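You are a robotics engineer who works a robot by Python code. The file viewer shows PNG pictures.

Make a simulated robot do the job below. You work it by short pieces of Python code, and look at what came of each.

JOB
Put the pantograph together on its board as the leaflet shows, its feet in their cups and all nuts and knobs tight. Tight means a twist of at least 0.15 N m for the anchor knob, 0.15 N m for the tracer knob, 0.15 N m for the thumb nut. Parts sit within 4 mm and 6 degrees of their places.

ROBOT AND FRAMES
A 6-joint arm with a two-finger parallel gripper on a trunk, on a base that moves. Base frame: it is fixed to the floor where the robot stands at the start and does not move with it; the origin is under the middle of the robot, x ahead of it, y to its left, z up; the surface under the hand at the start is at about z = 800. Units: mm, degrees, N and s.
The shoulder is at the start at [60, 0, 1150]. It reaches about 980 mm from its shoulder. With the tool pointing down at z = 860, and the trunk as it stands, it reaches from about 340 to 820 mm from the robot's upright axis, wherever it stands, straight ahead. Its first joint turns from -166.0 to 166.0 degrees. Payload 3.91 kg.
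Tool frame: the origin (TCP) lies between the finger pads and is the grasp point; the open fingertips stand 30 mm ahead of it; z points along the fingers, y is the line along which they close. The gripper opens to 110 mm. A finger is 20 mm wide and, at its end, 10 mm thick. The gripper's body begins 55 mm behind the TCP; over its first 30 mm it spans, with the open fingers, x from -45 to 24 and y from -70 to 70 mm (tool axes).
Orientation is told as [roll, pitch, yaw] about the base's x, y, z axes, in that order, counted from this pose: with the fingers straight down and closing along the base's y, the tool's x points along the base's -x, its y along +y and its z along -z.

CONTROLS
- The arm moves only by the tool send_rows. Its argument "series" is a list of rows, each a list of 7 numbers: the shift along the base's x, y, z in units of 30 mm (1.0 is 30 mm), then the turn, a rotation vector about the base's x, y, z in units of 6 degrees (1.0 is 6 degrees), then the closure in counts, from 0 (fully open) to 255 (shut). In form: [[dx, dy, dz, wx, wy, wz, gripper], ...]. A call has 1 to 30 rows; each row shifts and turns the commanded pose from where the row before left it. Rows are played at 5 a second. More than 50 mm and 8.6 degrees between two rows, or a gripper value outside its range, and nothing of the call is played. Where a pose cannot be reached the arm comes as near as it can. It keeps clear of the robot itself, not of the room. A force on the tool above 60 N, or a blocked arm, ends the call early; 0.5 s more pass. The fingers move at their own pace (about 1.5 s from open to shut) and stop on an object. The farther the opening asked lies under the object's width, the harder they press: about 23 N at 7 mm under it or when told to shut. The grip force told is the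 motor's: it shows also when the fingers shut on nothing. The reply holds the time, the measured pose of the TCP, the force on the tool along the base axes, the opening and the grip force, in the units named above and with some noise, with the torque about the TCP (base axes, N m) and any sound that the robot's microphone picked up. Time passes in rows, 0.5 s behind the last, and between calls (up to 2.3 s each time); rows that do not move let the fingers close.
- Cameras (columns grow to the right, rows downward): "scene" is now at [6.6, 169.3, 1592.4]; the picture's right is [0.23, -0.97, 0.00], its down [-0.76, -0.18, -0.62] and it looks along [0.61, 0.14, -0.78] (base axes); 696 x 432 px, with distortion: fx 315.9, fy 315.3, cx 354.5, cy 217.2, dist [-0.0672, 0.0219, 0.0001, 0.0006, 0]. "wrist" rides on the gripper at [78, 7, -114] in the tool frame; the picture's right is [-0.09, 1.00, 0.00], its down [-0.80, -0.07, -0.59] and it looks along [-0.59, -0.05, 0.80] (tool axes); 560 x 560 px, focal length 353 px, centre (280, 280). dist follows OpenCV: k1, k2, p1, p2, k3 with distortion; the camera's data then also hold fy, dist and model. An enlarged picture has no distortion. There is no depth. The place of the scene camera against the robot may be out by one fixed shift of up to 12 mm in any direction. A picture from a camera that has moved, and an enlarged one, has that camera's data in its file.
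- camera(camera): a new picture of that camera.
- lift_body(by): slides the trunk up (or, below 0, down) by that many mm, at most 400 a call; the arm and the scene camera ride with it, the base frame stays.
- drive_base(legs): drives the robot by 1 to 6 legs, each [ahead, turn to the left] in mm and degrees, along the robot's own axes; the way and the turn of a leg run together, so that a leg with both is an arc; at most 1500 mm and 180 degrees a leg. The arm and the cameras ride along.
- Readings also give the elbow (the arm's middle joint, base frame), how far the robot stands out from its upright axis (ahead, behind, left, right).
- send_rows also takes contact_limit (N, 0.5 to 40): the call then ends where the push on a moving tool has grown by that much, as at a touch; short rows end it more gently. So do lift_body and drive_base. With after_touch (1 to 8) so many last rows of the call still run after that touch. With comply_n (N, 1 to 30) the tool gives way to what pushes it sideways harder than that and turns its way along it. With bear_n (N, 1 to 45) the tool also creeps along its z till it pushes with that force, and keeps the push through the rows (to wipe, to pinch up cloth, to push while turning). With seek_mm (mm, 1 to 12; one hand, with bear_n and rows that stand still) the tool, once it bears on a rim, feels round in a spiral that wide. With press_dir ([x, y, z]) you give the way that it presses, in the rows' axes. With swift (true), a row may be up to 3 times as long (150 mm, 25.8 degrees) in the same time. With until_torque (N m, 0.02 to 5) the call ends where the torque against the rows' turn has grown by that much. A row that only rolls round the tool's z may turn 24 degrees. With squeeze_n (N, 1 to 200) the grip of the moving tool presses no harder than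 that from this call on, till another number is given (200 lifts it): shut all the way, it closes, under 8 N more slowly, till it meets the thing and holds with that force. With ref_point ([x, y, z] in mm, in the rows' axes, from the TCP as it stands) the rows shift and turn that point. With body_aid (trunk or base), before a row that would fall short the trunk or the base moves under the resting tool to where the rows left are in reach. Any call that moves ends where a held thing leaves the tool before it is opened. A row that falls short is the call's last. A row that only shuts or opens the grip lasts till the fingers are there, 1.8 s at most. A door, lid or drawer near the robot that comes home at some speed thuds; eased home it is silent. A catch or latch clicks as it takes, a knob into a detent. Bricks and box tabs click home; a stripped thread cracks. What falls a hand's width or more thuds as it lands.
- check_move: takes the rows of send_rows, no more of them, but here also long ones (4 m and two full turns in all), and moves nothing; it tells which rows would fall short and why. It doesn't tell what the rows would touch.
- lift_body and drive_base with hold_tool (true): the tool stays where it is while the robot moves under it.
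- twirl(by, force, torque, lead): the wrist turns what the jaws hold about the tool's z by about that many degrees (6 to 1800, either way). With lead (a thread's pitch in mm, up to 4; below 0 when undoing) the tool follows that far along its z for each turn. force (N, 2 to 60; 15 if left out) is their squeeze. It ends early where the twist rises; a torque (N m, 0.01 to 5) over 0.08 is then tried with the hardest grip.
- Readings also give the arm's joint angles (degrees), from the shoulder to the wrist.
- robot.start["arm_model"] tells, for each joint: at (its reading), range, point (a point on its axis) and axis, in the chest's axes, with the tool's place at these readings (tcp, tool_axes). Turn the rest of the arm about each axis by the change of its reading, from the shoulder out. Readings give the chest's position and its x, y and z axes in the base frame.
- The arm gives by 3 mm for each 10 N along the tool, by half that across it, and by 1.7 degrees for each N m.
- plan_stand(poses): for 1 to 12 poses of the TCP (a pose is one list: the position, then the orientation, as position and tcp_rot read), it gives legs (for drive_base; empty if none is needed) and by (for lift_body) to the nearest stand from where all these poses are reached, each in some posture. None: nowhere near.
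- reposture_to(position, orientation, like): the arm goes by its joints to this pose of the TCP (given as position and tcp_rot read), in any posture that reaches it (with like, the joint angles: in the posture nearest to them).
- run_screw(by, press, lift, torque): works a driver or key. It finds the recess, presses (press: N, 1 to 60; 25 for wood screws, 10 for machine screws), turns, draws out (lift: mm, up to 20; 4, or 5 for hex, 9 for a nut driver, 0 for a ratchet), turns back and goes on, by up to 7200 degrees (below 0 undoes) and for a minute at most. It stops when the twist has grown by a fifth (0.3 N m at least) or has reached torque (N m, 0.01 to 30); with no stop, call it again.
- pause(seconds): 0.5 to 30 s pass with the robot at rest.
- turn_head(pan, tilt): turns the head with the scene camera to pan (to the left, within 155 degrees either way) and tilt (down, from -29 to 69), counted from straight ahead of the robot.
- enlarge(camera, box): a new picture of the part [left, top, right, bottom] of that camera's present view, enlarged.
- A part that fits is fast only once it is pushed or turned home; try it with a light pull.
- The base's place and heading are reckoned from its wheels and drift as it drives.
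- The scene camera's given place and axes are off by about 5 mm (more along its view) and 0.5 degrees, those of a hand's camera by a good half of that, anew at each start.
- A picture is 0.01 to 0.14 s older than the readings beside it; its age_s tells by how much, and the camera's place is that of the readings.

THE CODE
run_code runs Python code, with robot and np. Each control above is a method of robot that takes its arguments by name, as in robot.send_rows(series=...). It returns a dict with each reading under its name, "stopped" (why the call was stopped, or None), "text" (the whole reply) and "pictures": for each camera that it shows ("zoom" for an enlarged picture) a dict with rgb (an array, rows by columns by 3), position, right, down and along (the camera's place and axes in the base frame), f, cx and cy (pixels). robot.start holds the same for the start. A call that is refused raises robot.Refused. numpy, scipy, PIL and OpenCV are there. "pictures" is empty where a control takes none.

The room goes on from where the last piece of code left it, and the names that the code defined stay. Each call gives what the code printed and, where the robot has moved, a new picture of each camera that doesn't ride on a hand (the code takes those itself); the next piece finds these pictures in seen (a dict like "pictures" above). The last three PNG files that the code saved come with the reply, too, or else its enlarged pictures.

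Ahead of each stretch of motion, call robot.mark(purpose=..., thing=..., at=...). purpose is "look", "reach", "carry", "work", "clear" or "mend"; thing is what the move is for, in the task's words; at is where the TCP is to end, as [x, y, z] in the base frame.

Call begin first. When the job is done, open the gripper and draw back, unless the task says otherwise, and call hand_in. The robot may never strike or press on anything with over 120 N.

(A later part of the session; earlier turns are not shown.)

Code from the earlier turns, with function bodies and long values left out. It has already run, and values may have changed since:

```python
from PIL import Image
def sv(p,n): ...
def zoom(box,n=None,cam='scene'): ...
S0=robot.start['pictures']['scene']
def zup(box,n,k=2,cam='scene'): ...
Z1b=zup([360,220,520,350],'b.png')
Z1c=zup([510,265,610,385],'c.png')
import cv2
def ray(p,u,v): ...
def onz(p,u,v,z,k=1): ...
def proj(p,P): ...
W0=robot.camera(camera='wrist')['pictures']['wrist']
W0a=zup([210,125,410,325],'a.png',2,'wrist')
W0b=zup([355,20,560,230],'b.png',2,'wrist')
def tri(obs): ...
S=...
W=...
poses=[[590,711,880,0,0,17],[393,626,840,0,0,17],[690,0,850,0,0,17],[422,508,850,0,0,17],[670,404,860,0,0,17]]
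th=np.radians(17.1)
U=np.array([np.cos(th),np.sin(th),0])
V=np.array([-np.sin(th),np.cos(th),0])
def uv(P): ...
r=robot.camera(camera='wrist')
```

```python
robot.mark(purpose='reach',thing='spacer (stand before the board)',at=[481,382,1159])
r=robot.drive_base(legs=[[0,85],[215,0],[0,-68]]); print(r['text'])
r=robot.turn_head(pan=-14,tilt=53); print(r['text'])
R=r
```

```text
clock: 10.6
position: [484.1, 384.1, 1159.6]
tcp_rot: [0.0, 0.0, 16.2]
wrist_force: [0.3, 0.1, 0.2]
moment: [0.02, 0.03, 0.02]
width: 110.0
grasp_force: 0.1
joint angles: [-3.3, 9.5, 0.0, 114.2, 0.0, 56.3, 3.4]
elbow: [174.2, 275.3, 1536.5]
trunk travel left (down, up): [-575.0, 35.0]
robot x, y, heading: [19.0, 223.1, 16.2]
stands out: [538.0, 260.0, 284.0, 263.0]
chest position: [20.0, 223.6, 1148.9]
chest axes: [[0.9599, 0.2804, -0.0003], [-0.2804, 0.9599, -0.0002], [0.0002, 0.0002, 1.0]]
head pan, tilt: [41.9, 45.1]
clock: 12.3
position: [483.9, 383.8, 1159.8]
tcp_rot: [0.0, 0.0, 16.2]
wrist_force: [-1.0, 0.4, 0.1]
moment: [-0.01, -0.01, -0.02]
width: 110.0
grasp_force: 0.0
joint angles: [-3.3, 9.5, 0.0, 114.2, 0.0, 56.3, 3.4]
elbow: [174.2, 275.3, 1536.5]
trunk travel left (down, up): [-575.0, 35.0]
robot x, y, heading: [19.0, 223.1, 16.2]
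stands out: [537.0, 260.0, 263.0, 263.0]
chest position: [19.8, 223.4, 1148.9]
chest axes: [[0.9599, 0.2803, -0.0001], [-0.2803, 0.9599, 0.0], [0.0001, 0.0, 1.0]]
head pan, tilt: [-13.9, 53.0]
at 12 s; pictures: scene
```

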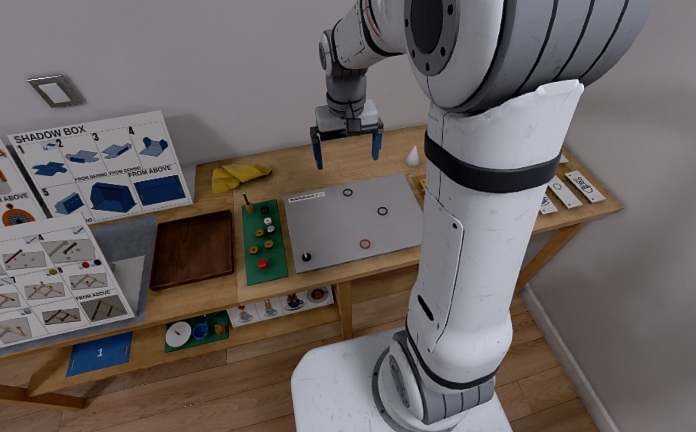

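```python
import time
from scipy.spatial.transform import Rotation as Rot
def mosaic(cam,box,k):
    w,h=(560,560) if cam=='wrist' else (696,432)
    bw,bh=w/k,h/k
    nx=max(1,int(np.ceil((box[2]-box[0]-bw)/(bw*0.92)))+1); ny=max(1,int(np.ceil((box[3]-box[1]-bh)/(bh*0.92)))+1)
    ps=[]
    for y in np.linspace(box[1],max(box[1],box[3]-bh),ny):
        for x in np.linspace(box[0],max(box[0],box[2]-bw),nx):
            ps.append(zoom([int(x),int(y),int(x)+int(round(bw)),int(y)+int(round(bh))],cam=cam))
    f=np.median([p['f'] for p in ps])
    x0=min(-p['cx']/p['f'] for p in ps); x1=max((p['rgb'].shape[1]-p['cx'])/p['f'] for p in ps)
    y0=min(-p['cy']/p['f'] for p in ps); y1=max((p['rgb'].shape[0]-p['cy'])/p['f'] for p in ps)
    Wd,H=int((x1-x0)*f),int((y1-y0)*f); cx,cy=-x0*f,-y0*f
    acc=np.zeros((H,Wd,3),np.float32); wt=np.zeros((H,Wd),np.float32)
    for p in ps:
        s=f/p['f']; M=np.array([[s,0,(0.5-p['cx'])*s+cx-0.5],[0,s,(0.5-p['cy'])*s+cy-0.5]])
        hh,ww=p['rgb'].shape[:2]
        m=np.minimum.outer(np.minimum(np.arange(hh),np.arange(hh)[::-1]),np.minimum(np.arange(ww),np.arange(ww)[::-1])).clip(0.01,20).astype(np.float32)
        mm=cv2.warpAffine(m,M,(Wd,H)); acc+=cv2.warpAffine(p['rgb'].astype(np.float32),M,(Wd,H),flags=cv2.INTER_CUBIC,borderMode=cv2.BORDER_REPLICATE)*mm[...,None]; wt+=mm
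    q={k_:ps[0][k_] for k_ in ('position','right','down','along')}
    q.update(f=f,cx=cx,cy=cy,rgb=(acc/np.maximum(wt,1e-6)[...,None]).clip(0,255).astype('uint8'),cam=cam,tcp=np.array(R['position']),rot=np.array(R['tcp_rot']),joints=list(R['joint angles']))
    return q
def show(p,n,box=None,size=1200,g=0.75):
    im=p['rgb']
    if box is not None: im=im[max(0,int(box[1])):int(box[3]),max(0,int(box[0])):int(box[2])]
    im=(255*(im/255.)**g).astype('uint8')
    s=size/max(im.shape[:2]); Image.fromarray(im).resize((int(im.shape[1]*s),int(im.shape[0]*s)),Image.LANCZOS).save(n); return s
t=time.time()
M={}
M['w1']=mosaic('wrist',[0,0,560,340],4); print(time.time()-t, M['w1']['rgb'].shape)
M['s1']=mosaic('scene',[232,168,440,290],6); print(time.time()-t, M['s1']['rgb'].shape)
print(show(M['w1'],'a.png',size=1400),show(M['s1'],'b.png',size=1400))
```

```text
21.11737632751465 (1360, 2240, 3)
27.9705810546875 (737, 1250, 3)
0.625 1.12
at 12 s; pictures: a.png, b.png
```

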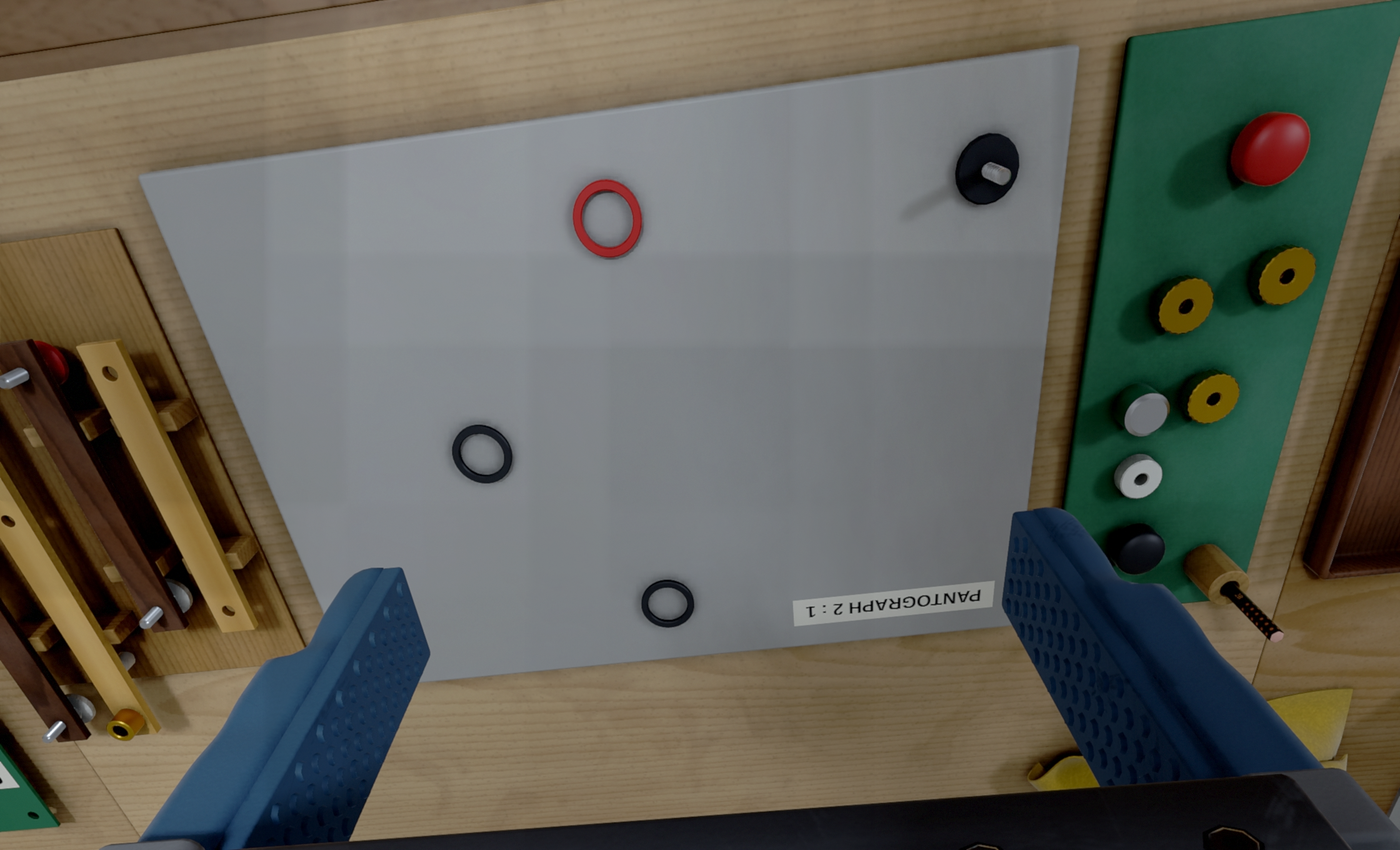

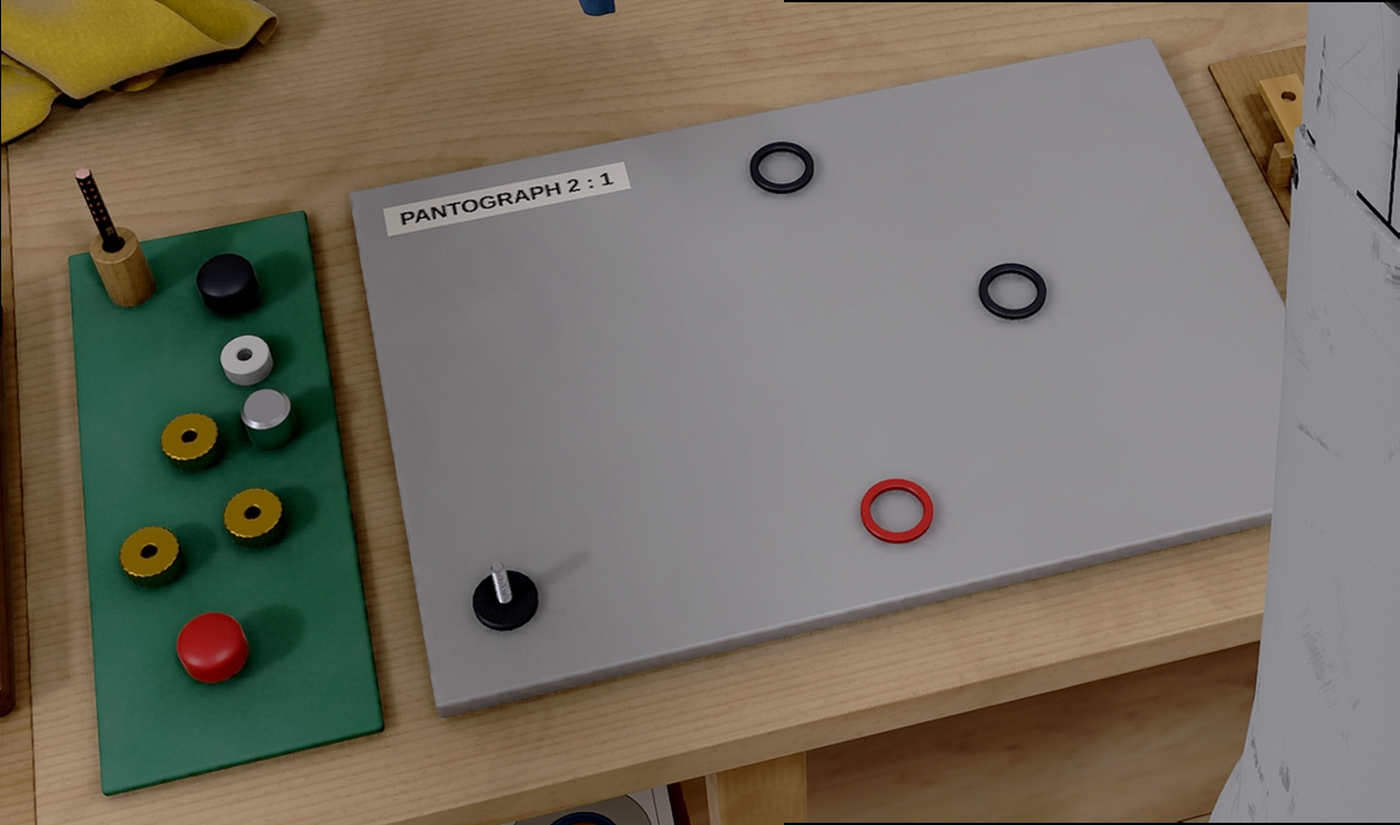

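```python
w=dict(red=(607,218),right=(482,454),top=(667,603),studtop=(1003,176),n3=(1186,306),n2=(1287,276),n1=(1213,399),white=(1141,479),weight=(1146,414),ptop=(1277,635),c1=(1077,46),c3=None,sl1=(229,611),mat1=(1129,38))
s=dict(red=(897,510),right=(1012,290),top=(782,167),studtop=(497,569),n3=(252,512),n2=(149,551),n1=(189,436),white=(244,354),weight=(266,408),ptop=(83,174),c1=(438,705),sl1=(1288,96),mat1=(384,728))
P0={}
for n in s:
    X,e=tri([(M['w1'],*w[n],0.625),(M['s1'],*s[n],1.12)]); P0[n]=X; print(n,X,e)
print(np.linalg.norm(P0['red']-P0['right']),np.linalg.norm(P0['top']-P0['right']))
def Rtool(rot): return Rot.from_euler('xyz',rot,degrees=True).as_matrix()@np.diag([-1.,1,-1])
p=M['w1']; Rt=Rtool(p['rot'])
with np.printoptions(precision=4):
    print(Rt.T@(p['position']-p['tcp']),Rt.T@p['right'],Rt.T@p['down'],Rt.T@p['along'])
# finger tip corners on planes y=+-55
for (u,v,y) in [(402,568,-55),(430,654,-55),(1013,513,55),(1002,604,55)]:
    o,d=ray(p,u/.625,v/.625); o=Rt.T@(o-p['tcp']); d=Rt.T@d; print(o+d*(y-o[1])/d[1])
```

```text
red [477.2 337.7 811.9] [0.2, 0.2]
right [602.9 286.1 809.8] [0.1, 0.1]
top [673.4 399.3 812.4] [0.6, 0.6]
studtop [424.7 502.4 838.7] [0.1, 0.1]
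n3 [459.3 615.5 820.4] [0.2, 0.2]
n2 [437.9 655.1 820.7] [0.2, 0.2]
n1 [497.1 651.4 820.8] [0.0, 0.0]
white [544.2 637.2 818.9] [0.0, 0.0]
weight [509.4 618.3 826.8] [0.0, 0.0]
ptop [584.6 700.2 894.1] [0.1, 0.1]
c1 [375.4 523.1 811.7] [0.5, 0.5]
sl1 [721.4 147.7 823.9] [0.7, 0.7]
mat1 [368.1 545.7 804.2] [0.1, 0.1]
135.9628745202254 133.36748211444714
[  78.958    5.653 -113.4  ] [-0.0875  0.9961 -0.0003] [-0.8011 -0.0706 -0.5943] [-0.5922 -0.0518  0.8042]
[  7.8 -55.   30.2]
[-11.1 -55.   30.3]
[ 8.2 55.  31.7]
[-10.1  55.   31.2]
at 12 s; pictures: none, as the robot has not moved
```

```python
def cnt(w): return float(np.clip((110-w)/110*255,0,255))
G={'g':0.0}
LOG=[]
def brief(r):
    print('t',r['clock'],'pos',r['position'],'rot',r['tcp_rot'],'F',r['wrist_force'],'M',r['moment'],'w',r['width'],'gf',r['grasp_force'],'stop',r['stopped'])
    std=('clock','position','tcp_rot','wrist_force','moment','width','grasp_force','joint angles','elbow','trunk travel','robot x','stands out','chest','head pan')
    for l in r['text'].split('\n'):
        if not l.startswith(std): print('   ',l)
def rows(series,**kw):
    global R
    R=robot.send_rows(series=[[float(x) for x in s] for s in series],**kw); G['g']=series[-1][6]; LOG.append({k:v for k,v in R.items() if k!='pictures'}); brief(R); return R
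def plan(pts,rot=None,w=None,vmax=36,blend=25,wmax=7.5,p0=None,r0=None,rspan=(0,1),gspan=(0,0.7),nmin=2):
    p0=np.array(R['position'] if p0 is None else p0,float); r0=Rot.from_euler('xyz',R['tcp_rot'] if r0 is None else r0,degrees=True)
    P=[p0]+[np.array(p,float) for p in pts]; Q=[P[0]]
    for i in range(1,len(P)-1):
        a,b,c=P[i-1],P[i],P[i+1]; la,lc=np.linalg.norm(a-b),np.linalg.norm(c-b)
        A=b+(a-b)/la*min(blend,la/2); C=b+(c-b)/lc*min(blend,lc/2)
        Q+=[(1-t)**2*A+2*t*(1-t)*b+t*t*C for t in np.linspace(0,1,12)]
    Q=np.array(Q+[P[-1]]); s=np.r_[0,np.cumsum(np.linalg.norm(np.diff(Q,axis=0),axis=1))]; L=s[-1]
    rv=np.zeros(3) if rot is None else (Rot.from_euler('xyz',rot,degrees=True)*r0.inv()).as_rotvec(degrees=True)
    n=nmin
    while True:
        v=np.minimum(np.minimum(np.arange(n)+0.6,np.arange(n)[::-1]+0.5),2.6); f=np.r_[0,np.cumsum(v)]/v.sum()
        fr=np.clip((f-rspan[0])/(rspan[1]-rspan[0]),0,1)
        if np.diff(f).max()*L<=vmax and np.diff(f)[-1]*L<=vmax/4 and np.diff(fr).max()*np.linalg.norm(rv)<=wmax: break
        n+=1
    X=np.stack([np.interp(f*L,s,Q[:,i]) for i in range(3)],1)
    g1=G['g'] if w is None else cnt(w)
    return [list((X[i+1]-X[i])/30)+list(rv*(fr[i+1]-fr[i])/6)+[g1 if f[i+1]>=gspan[0] else G['g']] for i in range(n)]
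def go(pts,rot=None,w=None,kw={},**k):
    s=plan(pts,rot,w,**k); assert len(s)<=30,len(s); return rows(s,**kw)
robot.mark(purpose='reach',thing='white spacer',at=[544,637,836])
go([[505,540,1030]],[0,0,17],40)
M['w2']=mosaic('wrist',[0,0,560,340],3)
print(M['w2']['position'])
go([[540,630,930],[543,637,885]],[0,0,17],40)
M['w3']=mosaic('wrist',[0,0,560,340],3)
for n in ('w2','w3'):
    p=M[n];Rt=Rtool(p['rot'])
    with np.printoptions(precision=4): print(Rt.T@(p['position']-p['tcp']),Rt.T@p['right'],Rt.T@p['down'],Rt.T@p['along'])
print(show(M['w2'],'a.png',size=1400),show(M['w3'],'b.png',size=1400))
```

```text
t 14.5 pos [505.3, 541.2, 1030.2] rot [-0.1, 0.0, 16.8] F [-0.1, 0.1, 0.3] M [0.01, 0.0, -0.02] w 40.7 gf 0.0 stop None
    joints allow a turn about the tool's z of: [150.0, -190.0]
[ 426.9  525.  1144.3]
t 16.6 pos [542.7, 636.9, 885.0] rot [0.2, 0.1, 17.4] F [-0.3, -0.5, -0.7] M [-0.01, 0.01, -0.02] w 40.7 gf 0.0 stop None
    joints allow a turn about the tool's z of: [150.0, -190.0]
[  79.7362    6.9524 -114.1123] [-0.0881  0.9962  0.0013] [-0.8008 -0.0701 -0.5949] [-0.5925 -0.0533  0.8038]
[  79.2117    6.0831 -112.9414] [-0.0901  0.9959 -0.0002] [-0.8001 -0.0724 -0.5956] [-0.5932 -0.0535  0.8033]
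0.8348240906380441 0.8348240906380441
at 17 s; pictures: scene, a.png, b.png
```

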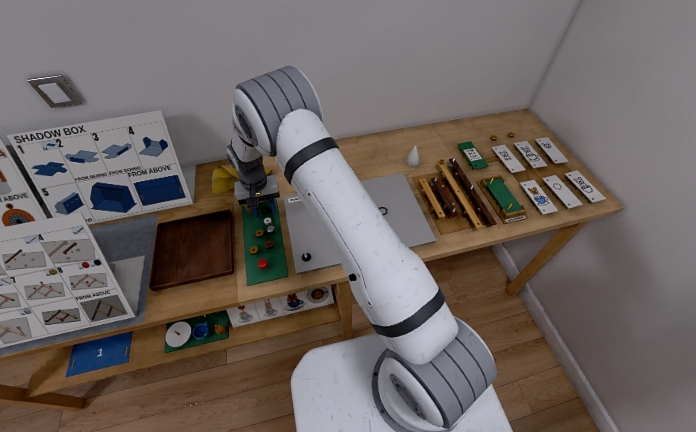

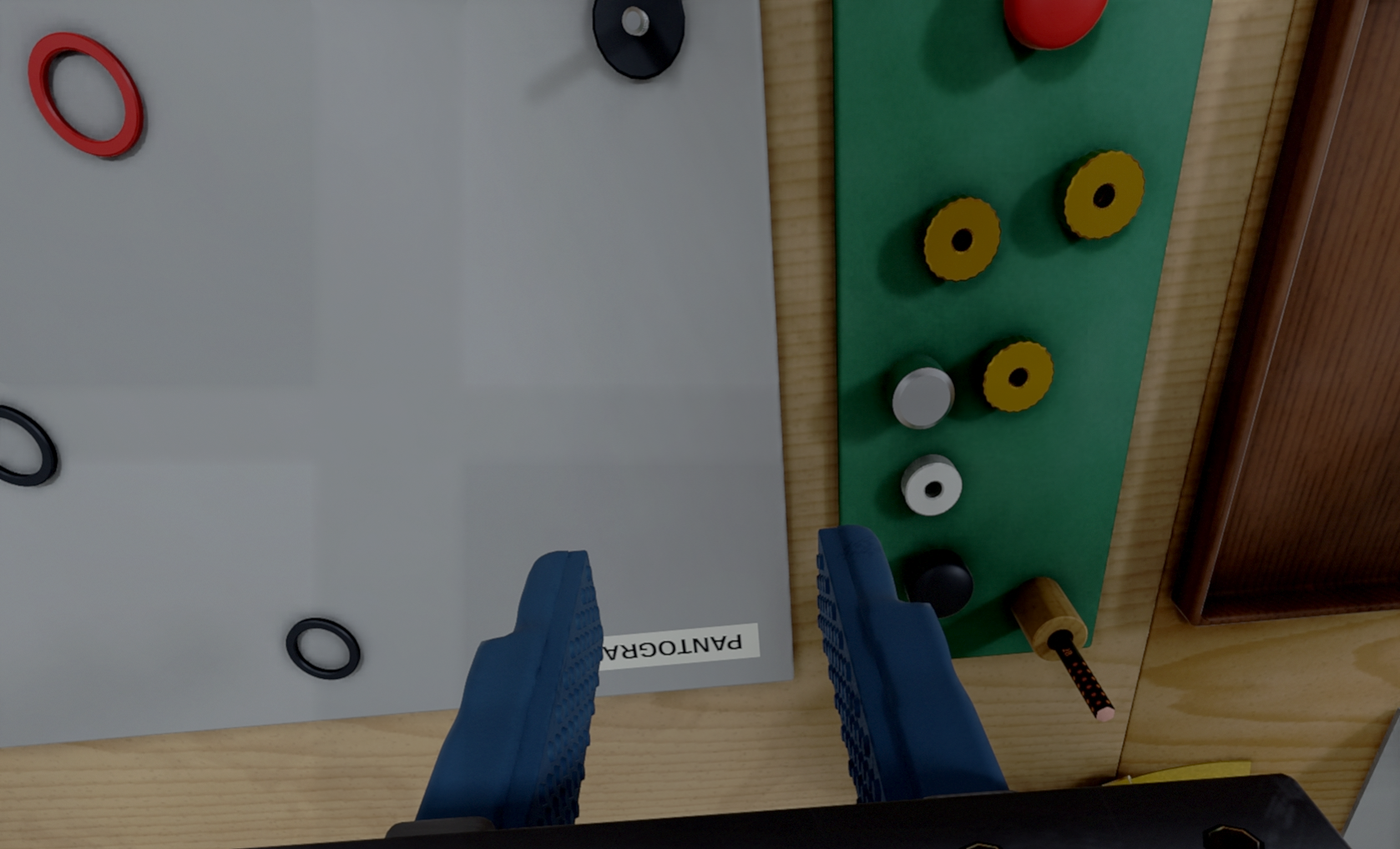

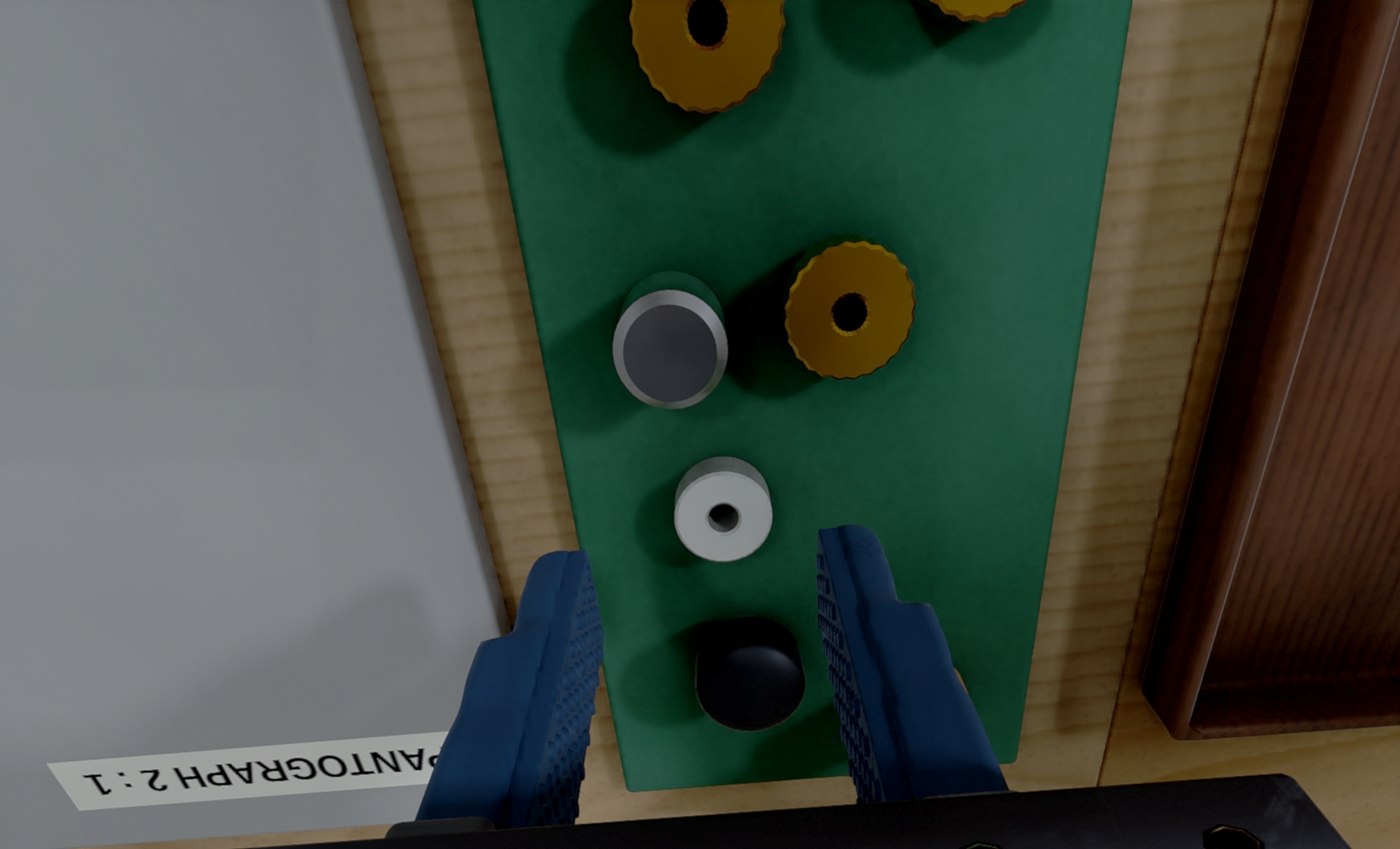

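```python
from scipy.ndimage import map_coordinates, gaussian_filter1d
from scipy.optimize import least_squares
M['s2']=mosaic('scene',[405,150,521,235],6)
def samp(p,P):
    q=proj(p,P)-0.5
    return np.stack([map_coordinates(p['rgb'][...,c].astype(np.float32),[q[...,1],q[...,0]],order=1,mode='constant',cval=np.nan) for c in range(3)],-1)
def circ(p,C,r,win=1.5,arc=(0,360),sign=0,fixr=False,it=3,n=90,gam=0.6):
    C=np.array(C,float).copy()
    a=np.radians(np.linspace(arc[0],arc[1],n,endpoint=False)) if np.ndim(arc)==1 else np.radians(np.concatenate([np.linspace(*b,n//2) for b in arc]))
    D=np.stack([np.cos(a),np.sin(a),0*a],1)
    for i in range(it):
        wn=win*(1,0.6,0.45)[min(i,2)]
        rr=r+np.arange(-wn-0.5,wn+0.5,0.04); I=samp(p,C+D[:,None]*rr[None,:,None])**gam
        g=gaussian_filter1d(I,3.5,axis=1,order=1); m=np.linalg.norm(g,axis=2) if sign==0 else sign*g.sum(2)
        ok=~np.isnan(m).any(1); m=np.nan_to_num(m); m[:,np.abs(rr-r)>wn]=-1e9
        j=m.argmax(1); st=m.max(1); ok&=st>0.25*np.median(st[ok])
        E=(C+D*rr[j][:,None])[ok]
        f=lambda x:np.linalg.norm(E[:,:2]-x[:2],axis=1)-(r if fixr else x[2])
        s=least_squares(f,[C[0],C[1],r],loss='cauchy',f_scale=0.1); C[:2]=s.x[:2]; r=r if fixr else s.x[2]
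    return dict(C=C,r=r,err=float(np.median(np.abs(s.fun))),E=E,p=p)
def ortho(p,C,half=20,px=240,g=0.6):
    t=(np.arange(px)+0.5-px/2)*2*half/px
    P=np.zeros((px,px,3))+np.array(C,float); P[...,0]-=t[:,None]; P[...,1]-=t[None,:]
    return np.ascontiguousarray((255*(np.nan_to_num(samp(p,P))/255)**g).astype('uint8'))
def sheet(fits,name,px=230,cols=6,half=None):
    T=[]
    for n,f in fits.items():
        h=half or f['r']*1.5+3; im=ortho(f['p'],f['C'],h,px); s=px/2/h
        for a in np.radians(np.arange(0,360,10)): cv2.circle(im,(int(round(px/2-.5+f['r']*s*np.cos(a))),int(round(px/2-.5+f['r']*s*np.sin(a)))),1,(0,255,0),-1)
        for e in f.get('E',[]):
            y,x=int(px/2-(e[0]-f['C'][0])*s),int(px/2-(e[1]-f['C'][1])*s)
            if 0<=x<px and 0<=y<px: im[y,x]=(255,0,255)
        cv2.putText(im,str(n),(2,12),0,0.42,(255,255,0),1); T.append(im)
    cols=min(cols,len(T))
    while len(T)%cols: T.append(0*T[0])
    Image.fromarray(np.vstack([np.hstack(T[i:i+cols]) for i in range(0,len(T),cols)])).save(name)
k2=0.8348240906
clicks={'w1':(0.625,{n:w[n] for n in ('red','right','top','n1','n2','n3','white','weight')}),
's1':(1.12,{n:s[n] for n in ('red','right','top','n1','n2','n3','white','weight')}),
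'w2':(k2,dict(red=(85,94),top=(322,648),n3=(962,239),n2=(1104,195),n1=(1018,377),white=(933,489),weight=(923,398))),
'w3':(k2,dict(n3=(707,19),n1=(850,312),white=(723,517),weight=(670,354)))}
rad=dict(red=12,right=12,top=12,n1=3.4,n2=3.4,n3=3.4,white=3.6,weight=10)
F={}
for m,(k,d) in clicks.items():
    for n,c in d.items():
        f=circ(M[m],onz(M[m],*c,P0[n][2],k),rad[n]); F[m,n]=f; print(m,n,f['C'].round(2).tolist(),round(f['r'],2),round(f['err'],2))
sheet(F,'a.png'); print(show(M['s2'],'b.png'))
```

```text
w1 red [477.37, 337.78, 811.88] 11.83 0.13
w1 right [603.25, 286.25, 809.83] 11.54 0.1
w1 top [673.97, 400.48, 812.42] 11.45 0.14
w1 n1 [497.08, 651.65, 820.85] 3.17 0.06
w1 n2 [438.03, 655.18, 820.73] 3.2 0.06
w1 n3 [459.44, 615.54, 820.39] 3.23 0.06
w1 white [544.46, 637.39, 818.94] 3.23 0.05
w1 weight [509.72, 619.01, 826.79] 11.06 0.05
s1 red [477.19, 337.99, 811.88] 11.68 0.09
s1 right [602.05, 285.87, 809.83] 11.23 0.18
s1 top [672.95, 398.68, 812.42] 11.07 0.23
s1 n1 [496.7, 651.3, 820.85] 3.17 0.16
s1 n2 [437.54, 655.17, 820.73] 3.27 0.14
s1 n3 [458.75, 615.39, 820.39] 3.28 0.13
s1 white [543.71, 636.77, 818.94] 3.31 0.07
s1 weight [508.71, 618.43, 826.79] 10.97 0.15
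w2 red [478.48, 338.94, 811.88] 11.84 0.05
w2 top [675.12, 402.79, 812.42] 11.22 0.2
w2 n3 [459.88, 619.04, 820.39] 3.27 0.06
w2 n2 [438.59, 658.63, 820.73] 3.25 0.06
w2 n1 [497.43, 655.23, 820.85] 3.21 0.06
w2 white [544.63, 641.34, 818.94] 3.18 0.06
w2 weight [510.09, 622.86, 826.79] 11.03 0.02
w3 n3 [461.87, 619.76, 820.39] 3.18 0.02
w3 n1 [498.72, 655.4, 820.85] 3.35 0.08
w3 white [545.46, 641.88, 818.94] 3.32 0.02
w3 weight [511.32, 623.55, 826.79] 10.77 0.02
1.7241379310344827
at 17 s; pictures: a.png, b.png
```

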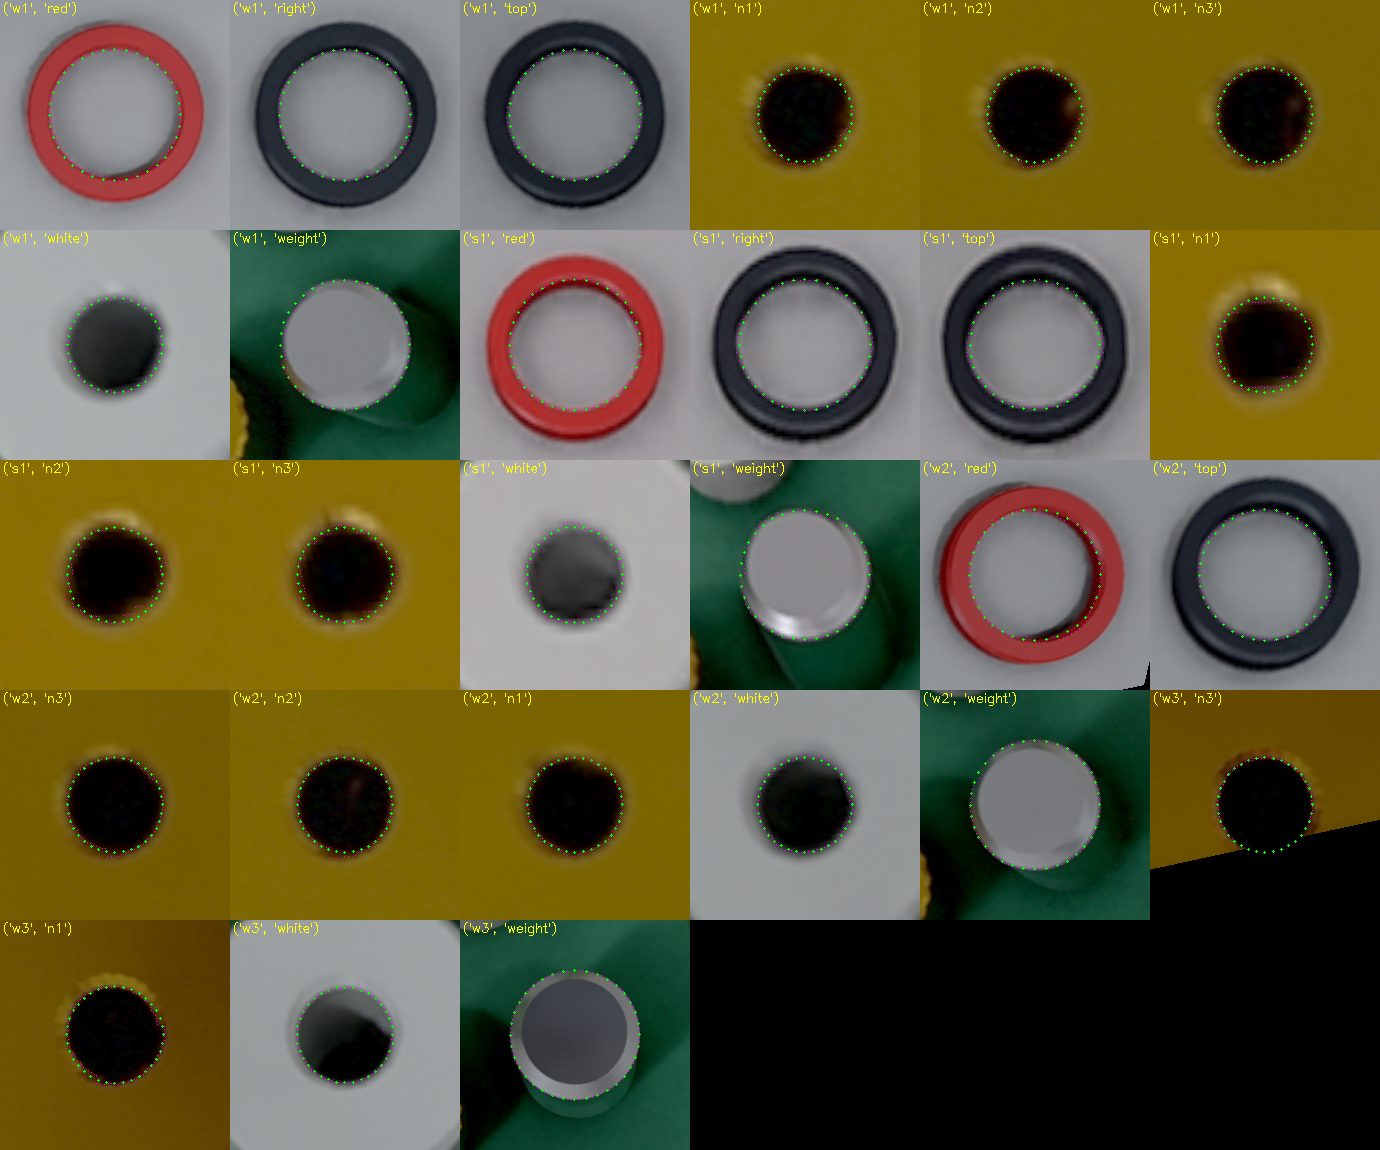

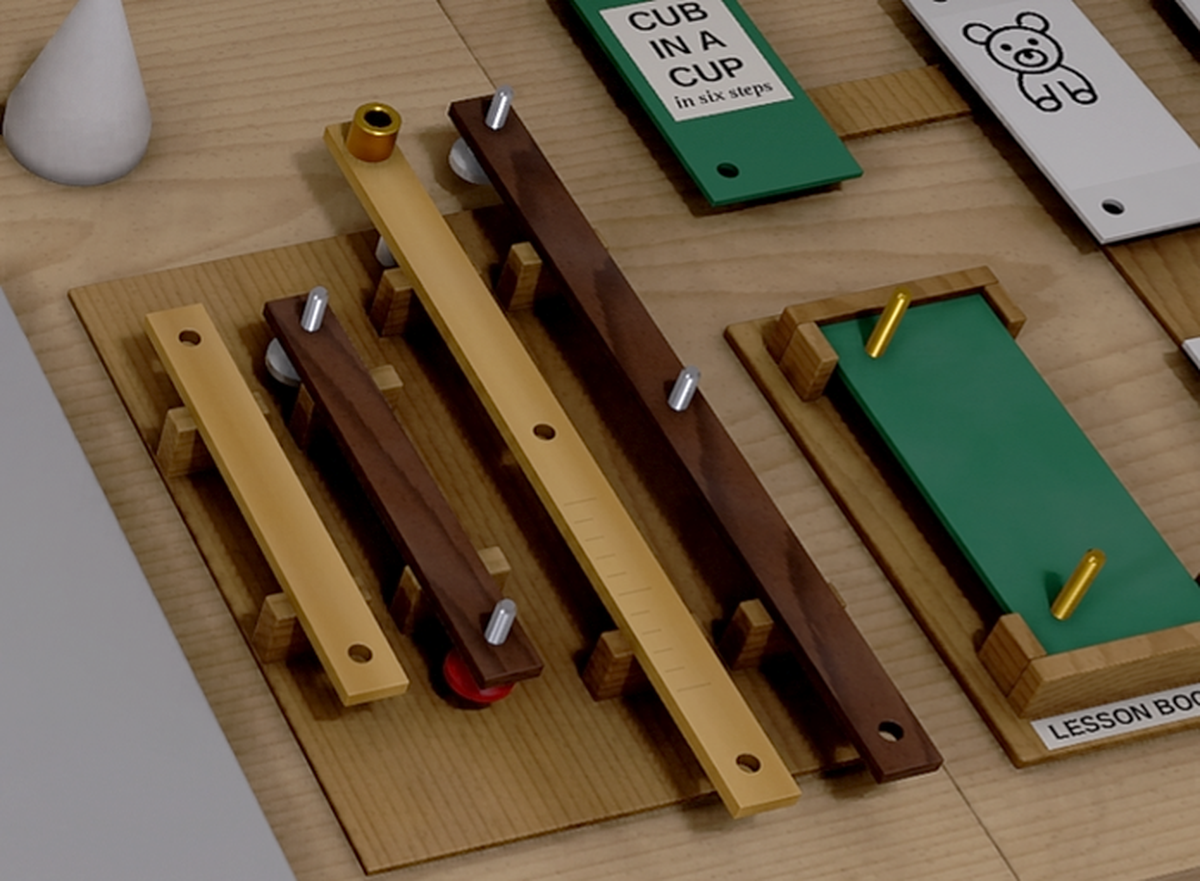

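```python
with np.printoptions(precision=4):
    for n in ('s1','s2'): print(M[n]['position'],M[n]['right'],M[n]['along'])
print(R['text'])
F2={}
for m,(k,d) in clicks.items():
    for n in d:
        if n in('red','right','top'): F2[m,n]=circ(M[m],F[m,n]['C'],16.2)
        if n=='weight' and m!='s1': F2[m,n]=circ(M[m],F[m,n]['C'],10.9,0.6)
for k_,f in F2.items(): print(k_,f['C'].round(2).tolist(),round(f['r'],2),round(f['err'],2))
OBS={}
def addobs(m,n,C,sig=0.1):
    p=M[m]; q=np.array(C)-p['position']; z=q@p['along']; OBS[m,n]=(q@p['right']/z,q@p['down']/z,sig/z)
for (m,n),f in F.items():
    C=f['C'] if (m,n) not in F2 else (f['C']+F2[m,n]['C'])/2
    addobs(m,n,C,(0.1 if m[0]=='w' else 0.25)*(2 if n=='weight' else 1))
for n in P0:
    o=[(M[m],M[m]['cx']+M[m]['f']*v[0],M[m]['cy']+M[m]['f']*v[1],1) for (m,nn),v in OBS.items() if nn==n and m[0]=='w']
    if len(o)>1: print(n,*tri(o))
```

```text
[ -13.3  348.5 1590.3] [ 0.041  -0.9992  0.    ] [ 0.6011  0.0246 -0.7988]
[ -13.1  348.6 1590.3] [ 0.0408 -0.9992  0.0001] [ 0.601   0.0245 -0.7989]
clock: 16.6
position: [542.7, 636.9, 885.0]
tcp_rot: [0.2, 0.1, 17.4]
wrist_force: [-0.3, -0.5, -0.7]
moment: [-0.01, 0.01, -0.02]
width: 40.7
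grasp_force: 0.0
joint angles: [-24.1, 54.6, 0.0, 86.0, 0.4, 39.4, 22.8]
elbow: [339.1, 464.9, 1349.9]
joints allow a turn about the tool's z of: [150.0, -190.0]
trunk travel left (down, up): [-575.0, 35.0]
robot x, y, heading: [19.0, 223.1, 16.2]
stands out: [677.0, 260.0, 307.0, 263.0]
chest position: [19.9, 223.4, 1148.9]
chest axes: [[0.9599, 0.2802, -0.0002], [-0.2802, 0.9599, 0.0], [0.0002, 0.0001, 1.0]]
head pan, tilt: [-13.9, 53.0]
('w1', 'red') [477.69, 337.72, 811.88] 15.93 0.03
('w1', 'right') [603.23, 286.16, 809.83] 16.26 0.11
('w1', 'top') [674.0, 400.52, 812.42] 16.17 0.14
('w1', 'weight') [509.71, 618.99, 826.79] 11.05 0.05
('s1', 'red') [477.12, 338.01, 811.88] 15.88 0.11
('s1', 'right') [602.06, 285.93, 809.83] 16.4 0.19
('s1', 'top') [672.81, 398.59, 812.42] 16.42 0.3
('w2', 'red') [478.45, 338.96, 811.88] 16.05 0.06
('w2', 'top') [675.22, 402.69, 812.42] 16.51 0.26
('w2', 'weight') [510.09, 622.86, 826.79] 11.03 0.03
('w3', 'weight') [511.32, 623.55, 826.79] 10.77 0.03
red [478.4 337.6 809.5] [0.4, 0.4]
top [677.4 401.1 808.2] [0.8, 0.8]
n3 [460.9 620.4 812.3] [0.6, 1.0, 1.0]
n2 [439.1 665.1 805.2] [0.0, 0.0]
n1 [499.5 657.7 812.2] [0.8, 1.0, 1.0]
white [547.7 643.1 811.3] [1.2, 1.1, 1.1]
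weight [512.3 624.2 819.1] [1.0, 1.1, 1.1]
at 17 s; pictures: none, as the robot has not moved
```

```python
def Rc(p): 
    A=np.stack([p['right'],p['down'],p['along']],1); u,_,vt=np.linalg.svd(A); return u@vt
RC0=Rtool([0,0,0]).T@Rc(W0); TC0=np.array([78.5,6.5,-113.5])
def bundle(L0,src='cam',sp=0.05,sr=0.01,extra=None,verbose=True,ms=None,st=2.0):
    obs={k:v for k,v in OBS.items() if k[1] in L0 and (ms is None or k[0] in ms)}
    ms=sorted({m for m,_ in obs}); ls=sorted({n for _,n in obs})
    def pose(m,x):
        p=M[m]; d=x[12+6*ms.index(m):18+6*ms.index(m)]
        if p['cam']=='wrist':
            Rt=Rtool(p['rot'])
            A,t=(Rc(p),p['position']) if src=='cam' else (Rt@RC0,p['tcp']+Rt@TC0)
            A=A@Rot.from_rotvec(x[0:3],degrees=True).as_matrix(); t=t+Rt@x[3:6]
        else: A=Rc(p)@Rot.from_rotvec(x[6:9],degrees=True).as_matrix(); t=p['position']+x[9:12]
        return Rot.from_rotvec(d[:3],degrees=True).as_matrix()@A,t+d[3:]
    n0=12+6*len(ms)
    def res(x):
        L={n:x[n0+3*i:n0+3*i+3] for i,n in enumerate(ls)}; Ps={m:pose(m,x) for m in ms}; out=[]
        for (m,n),v in obs.items():
            A,t=Ps[m]; q=A.T@(L[n]-t); out+=[(q[0]/q[2]-v[0])/v[2],(q[1]/q[2]-v[1])/v[2]]
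        out+=list(x[0:3]/0.3)+list(x[3:6]/st)+list(x[6:9]/0.5)+list(x[9:12]/8)
        for i,m in enumerate(ms):
            d=x[12+6*i:18+6*i]; out+=list(d[:3]/(sr if M[m]['cam']=='wrist' else 0.01))+list(d[3:]/(sp if M[m]['cam']=='wrist' else 0.1))
        if extra: out+=extra(L)
        return np.array(out)
    x0=np.r_[np.zeros(n0),np.concatenate([L0[n] for n in ls])]
    s=least_squares(res,x0); x=s.x; sd=np.sqrt(np.diag(np.linalg.pinv(s.jac.T@s.jac)))
    L={n:x[n0+3*i:n0+3*i+3] for i,n in enumerate(ls)}
    with np.printoptions(precision=2):
        print(src,sp,sr,'chi2',round(2*s.cost,1),'dof',len(s.fun)-len(x),'wrist',x[:6],sd[:6],'scene',x[6:12])
        if verbose:
            for i,m in enumerate(ms): print('  ',m,x[12+6*i:18+6*i])
            for i,n in enumerate(ls): print('  ',n,L[n],sd[n0+3*i:n0+3*i+3])
    return dict(L=L,x=x,P={m:pose(m,x) for m in ms},res={k:s.fun[2*i:2*i+2] for i,k in enumerate(obs)})
ex=lambda L:[(L['n1'][2]-L['n2'][2])/.1,(L['n1'][2]-L['n3'][2])/.1,(L['top'][2]-L['right'][2])/.1,(L['top'][2]-L['red'][2])/1.]
for src in('cam','tcp'):
    B=bundle(P0,src,extra=ex,st=0.01); B=bundle(P0,src,0.5,0.1,extra=ex,st=0.01)
```

```text
cam 0.05 0.01 chi2 182.4 dof 34 wrist [-0.22  0.03  0.23 -0.    0.    0.  ] [0.1  0.05 0.12 0.01 0.01 0.01] scene [ 0.03 -0.26 -0.23 -2.17 -2.14  5.63]
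   s1 [ 0. -0.  0. -0. -0.  0.]
   w1 [ 0.04  0.01  0.03 -0.05  0.11  0.06]
   w2 [-0.06 -0.02 -0.03  0.1  -0.24 -0.08]
   w3 [ 0.02  0.01  0.   -0.05  0.14  0.02]
   n1 [500.4  657.52 815.84] [0.31 0.15 0.48]
   n2 [440.55 661.22 815.82] [0.3  0.23 0.49]
   n3 [462.14 620.75 815.81] [0.36 0.17 0.47]
   red [478.95 339.61 811.99] [0.9  0.28 0.36]
   right [603.76 288.04 811.81] [0.99 0.37 0.57]
   top [676.65 402.03 811.81] [0.84 0.44 0.56]
   weight [513.19 624.53 821.74] [0.39 0.23 0.66]
   white [548.62 643.39 813.52] [0.37 0.2  0.53]
cam 0.5 0.1 chi2 10.5 dof 34 wrist [-0.09 -0.04  0.19 -0.    0.    0.  ] [0.16 0.14 0.2  0.01 0.01 0.01] scene [-0.04 -0.16 -0.34 -1.89 -0.86  6.52]
   s1 [-0.  0.  0. -0. -0.  0.]
   w1 [ 0.04 -0.05  0.06 -0.07  0.27  0.13]
   w2 [-0.06 -0.01 -0.06  0.27 -0.43 -0.15]
   w3 [ 0.03  0.05 -0.02 -0.18  0.16 -0.  ]
   n1 [499.95 657.16 814.92] [0.83 0.89 0.87]
   n2 [440.05 660.78 814.92] [0.8  0.92 0.87]
   n3 [461.61 620.33 814.89] [0.81 0.83 0.86]
   red [478.31 339.04 812.59] [1.35 0.8  1.07]
   right [603.12 287.56 812.27] [1.53 0.93 1.23]
   top [675.58 401.43 812.28] [1.37 0.99 1.22]
   weight [512.81 624.15 820.74] [0.83 0.85 0.97]
   white [548.26 643.01 812.5 ] [0.87 0.91 0.93]
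tcp 0.05 0.01 chi2 68.8 dof 34 wrist [ 0.04 -0.08  0.55 -0.    0.    0.  ] [0.1  0.05 0.12 0.01 0.01 0.01] scene [-0.18 -0.27  0.1  -0.72 -2.11  6.56]
   s1 [ 0.  0.  0. -0. -0.  0.]
   w1 [ 0.02 -0.    0.02 -0.    0.06  0.02]
   w2 [-0.03  0.   -0.02  0.   -0.13 -0.03]
   w3 [0.01 0.   0.   0.   0.07 0.01]
   n1 [500.25 657.92 815.96] [0.32 0.15 0.48]
   n2 [440.55 661.92 815.95] [0.3  0.23 0.49]
   n3 [461.87 621.32 815.95] [0.36 0.17 0.47]
   red [477.69 340.18 810.45] [0.91 0.28 0.36]
   right [602.62 287.87 809.47] [1.01 0.37 0.57]
   top [676.03 401.84 809.48] [0.85 0.44 0.56]
   weight [513.01 624.98 821.51] [0.39 0.23 0.66]
   white [548.54 643.79 812.97] [0.37 0.2  0.54]
tcp 0.5 0.1 chi2 10.9 dof 34 wrist [-0.1  -0.1   0.25 -0.    0.    0.  ] [0.16 0.14 0.2  0.01 0.01 0.01] scene [-0.01 -0.18 -0.33 -0.88 -0.68  5.72]
   s1 [-0.  0.  0. -0. -0.  0.]
   w1 [ 0.05 -0.03  0.07  0.17  0.2  -0.11]
   w2 [-0.05 -0.01 -0.04 -0.23 -0.23  0.31]
   w3 [ 0.01  0.03 -0.06  0.06  0.04 -0.22]
   n1 [500.7  657.46 815.32] [0.83 0.89 0.87]
   n2 [440.87 661.04 815.31] [0.8  0.92 0.87]
   n3 [462.4  620.64 815.3 ] [0.81 0.83 0.86]
   red [479.18 339.7  812.6 ] [1.35 0.8  1.07]
   right [603.98 288.2  812.28] [1.53 0.93 1.23]
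   top [676.41 402.05 812.28] [1.37 0.99 1.22]
   weight [513.56 624.5  821.11] [0.83 0.85 0.97]
   white [549.01 643.39 812.8 ] [0.87 0.91 0.93]
at 17 s; pictures: none, as the robot has not moved
```

```python
def fixp(m,B):
    p=dict(M[m]); A,t=B['P'][m]; p.update(position=t,right=A[:,0],down=A[:,1],along=A[:,2]); return p
p=fixp('w3',B); L=B['L']
fo=circ(p,L['white'],12,1.2,arc=(-80,110)); print(fo['C'],fo['r'],fo['err'])
ft={'top':fo}
for h in (9,10,11,12):
    f=circ(p,L['white']-[0,0,h],fo['r'],1.0,arc=(130,260),fixr=True,sign=-1); print(h,(f['C']-L['white']).round(2).tolist(),f['err']); ft[h]=f
sheet(ft,'a.png')
Zf=mosaic('wrist',[210,180,350,320],4); print(show(Zf,'b.png',size=1120,g=0.55))
print(tri([(fixp('w3',B),627,791,k2),(fixp('s1',B),304,211,1.12)]),tri([(fixp('w3',B),1017,762,k2),(fixp('s1',B),69,256,1.12)]),tri([(fixp('w1',B),1129,38,.625),(fixp('s1',B),384,728,1.12)]))
print('stud',tri([(fixp('w1',B),1003,176,.625),(fixp('w2',B),634,19,k2),(fixp('s1',B),497,569,1.12)]))
print('pencil',tri([(fixp('w1',B),1277,635,.625),(fixp('w2',B),1105,714,k2),(fixp('s1',B),83,174,1.12)]))
```

```text
[548.9 643.4 812.8] 11.230897160745684 0.039815328017418494
9 [0.25, 0.09, -9.0] 0.011199294075277422
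10 [0.6, 0.2, -10.0] 0.010255047680548302
11 [0.96, 0.31, -11.0] 0.010481222516482092
12 [1.32, 0.41, -12.0] 0.011000667235547823
2.0
(array([644. , 636.3, 803.9]), [0.1, 0.1]) (array([606.1, 741.9, 808.8]), [0.2, 0.2]) (array([369.9, 549.1, 801. ]), [0.0, 0.0])
stud (array([426.6, 505.2, 837.2]), [0.4, 0.2, 0.3])
pencil (array([590.4, 708.1, 888.4]), [0.3, 0.2, 0.2])
at 17 s; pictures: a.png, b.png
```

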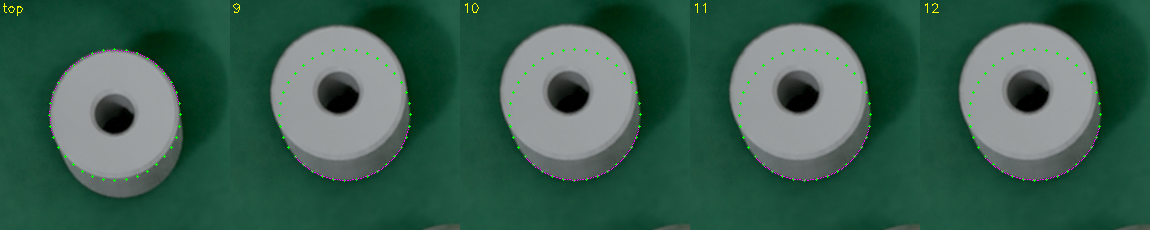

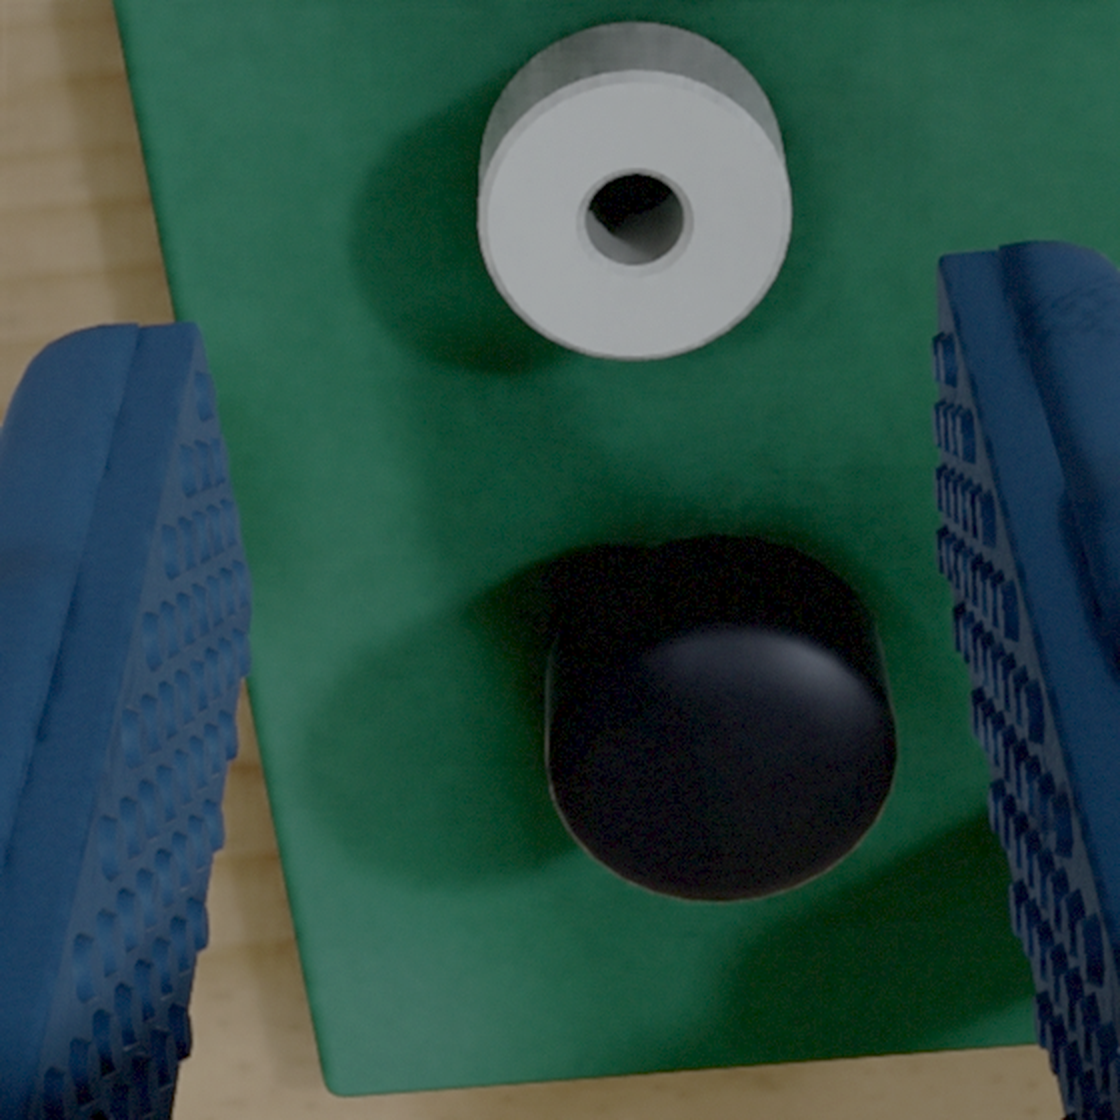

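```python
RCc=RC0@Rot.from_rotvec([-0.1,-0.07,0.22],degrees=True).as_matrix()
def nrm(p,u,v,k): return np.array([(u/k-p['cx'])/p['f'],(v/k-p['cy'])/p['f']])
fo_=[(nrm(M['w1'],402,568,.625),1,-55),(nrm(M['w1'],430,654,.625),-1,-55),(nrm(M['w1'],1013,513,.625),1,55),(nrm(M['w1'],1002,604,.625),-1,55),(nrm(Zf,197,323,2),1,-20.35),(nrm(Zf,939,255,2),1,20.35)]
def rs(x):
    o=[]
    for q,sx,y in fo_:
        P=np.array([sx*x[3],y+np.sign(y)*x[4],30]); c=RCc.T@(P-x[:3]); o+=list((c[:2]/c[2]-q)*c[2])
    return o
s_=least_squares(rs,[78,7,-114,10,0]); print(s_.x.round(2).tolist(),s_.fun.round(2).tolist())
show(M['w1'],'a.png',[480,860,760,1140],900,0.5); show(M['w1'],'b.png',[1540,780,1820,1060],900,0.5)
```

```text
[81.74, 6.03, -116.06, 9.52, 0.8] [-0.07, -0.44, -0.07, -0.55, 0.11, 0.33, -0.08, 0.54, 0.05, -0.12, 0.05, 0.24]
at 17 s; pictures: a.png, b.png
```

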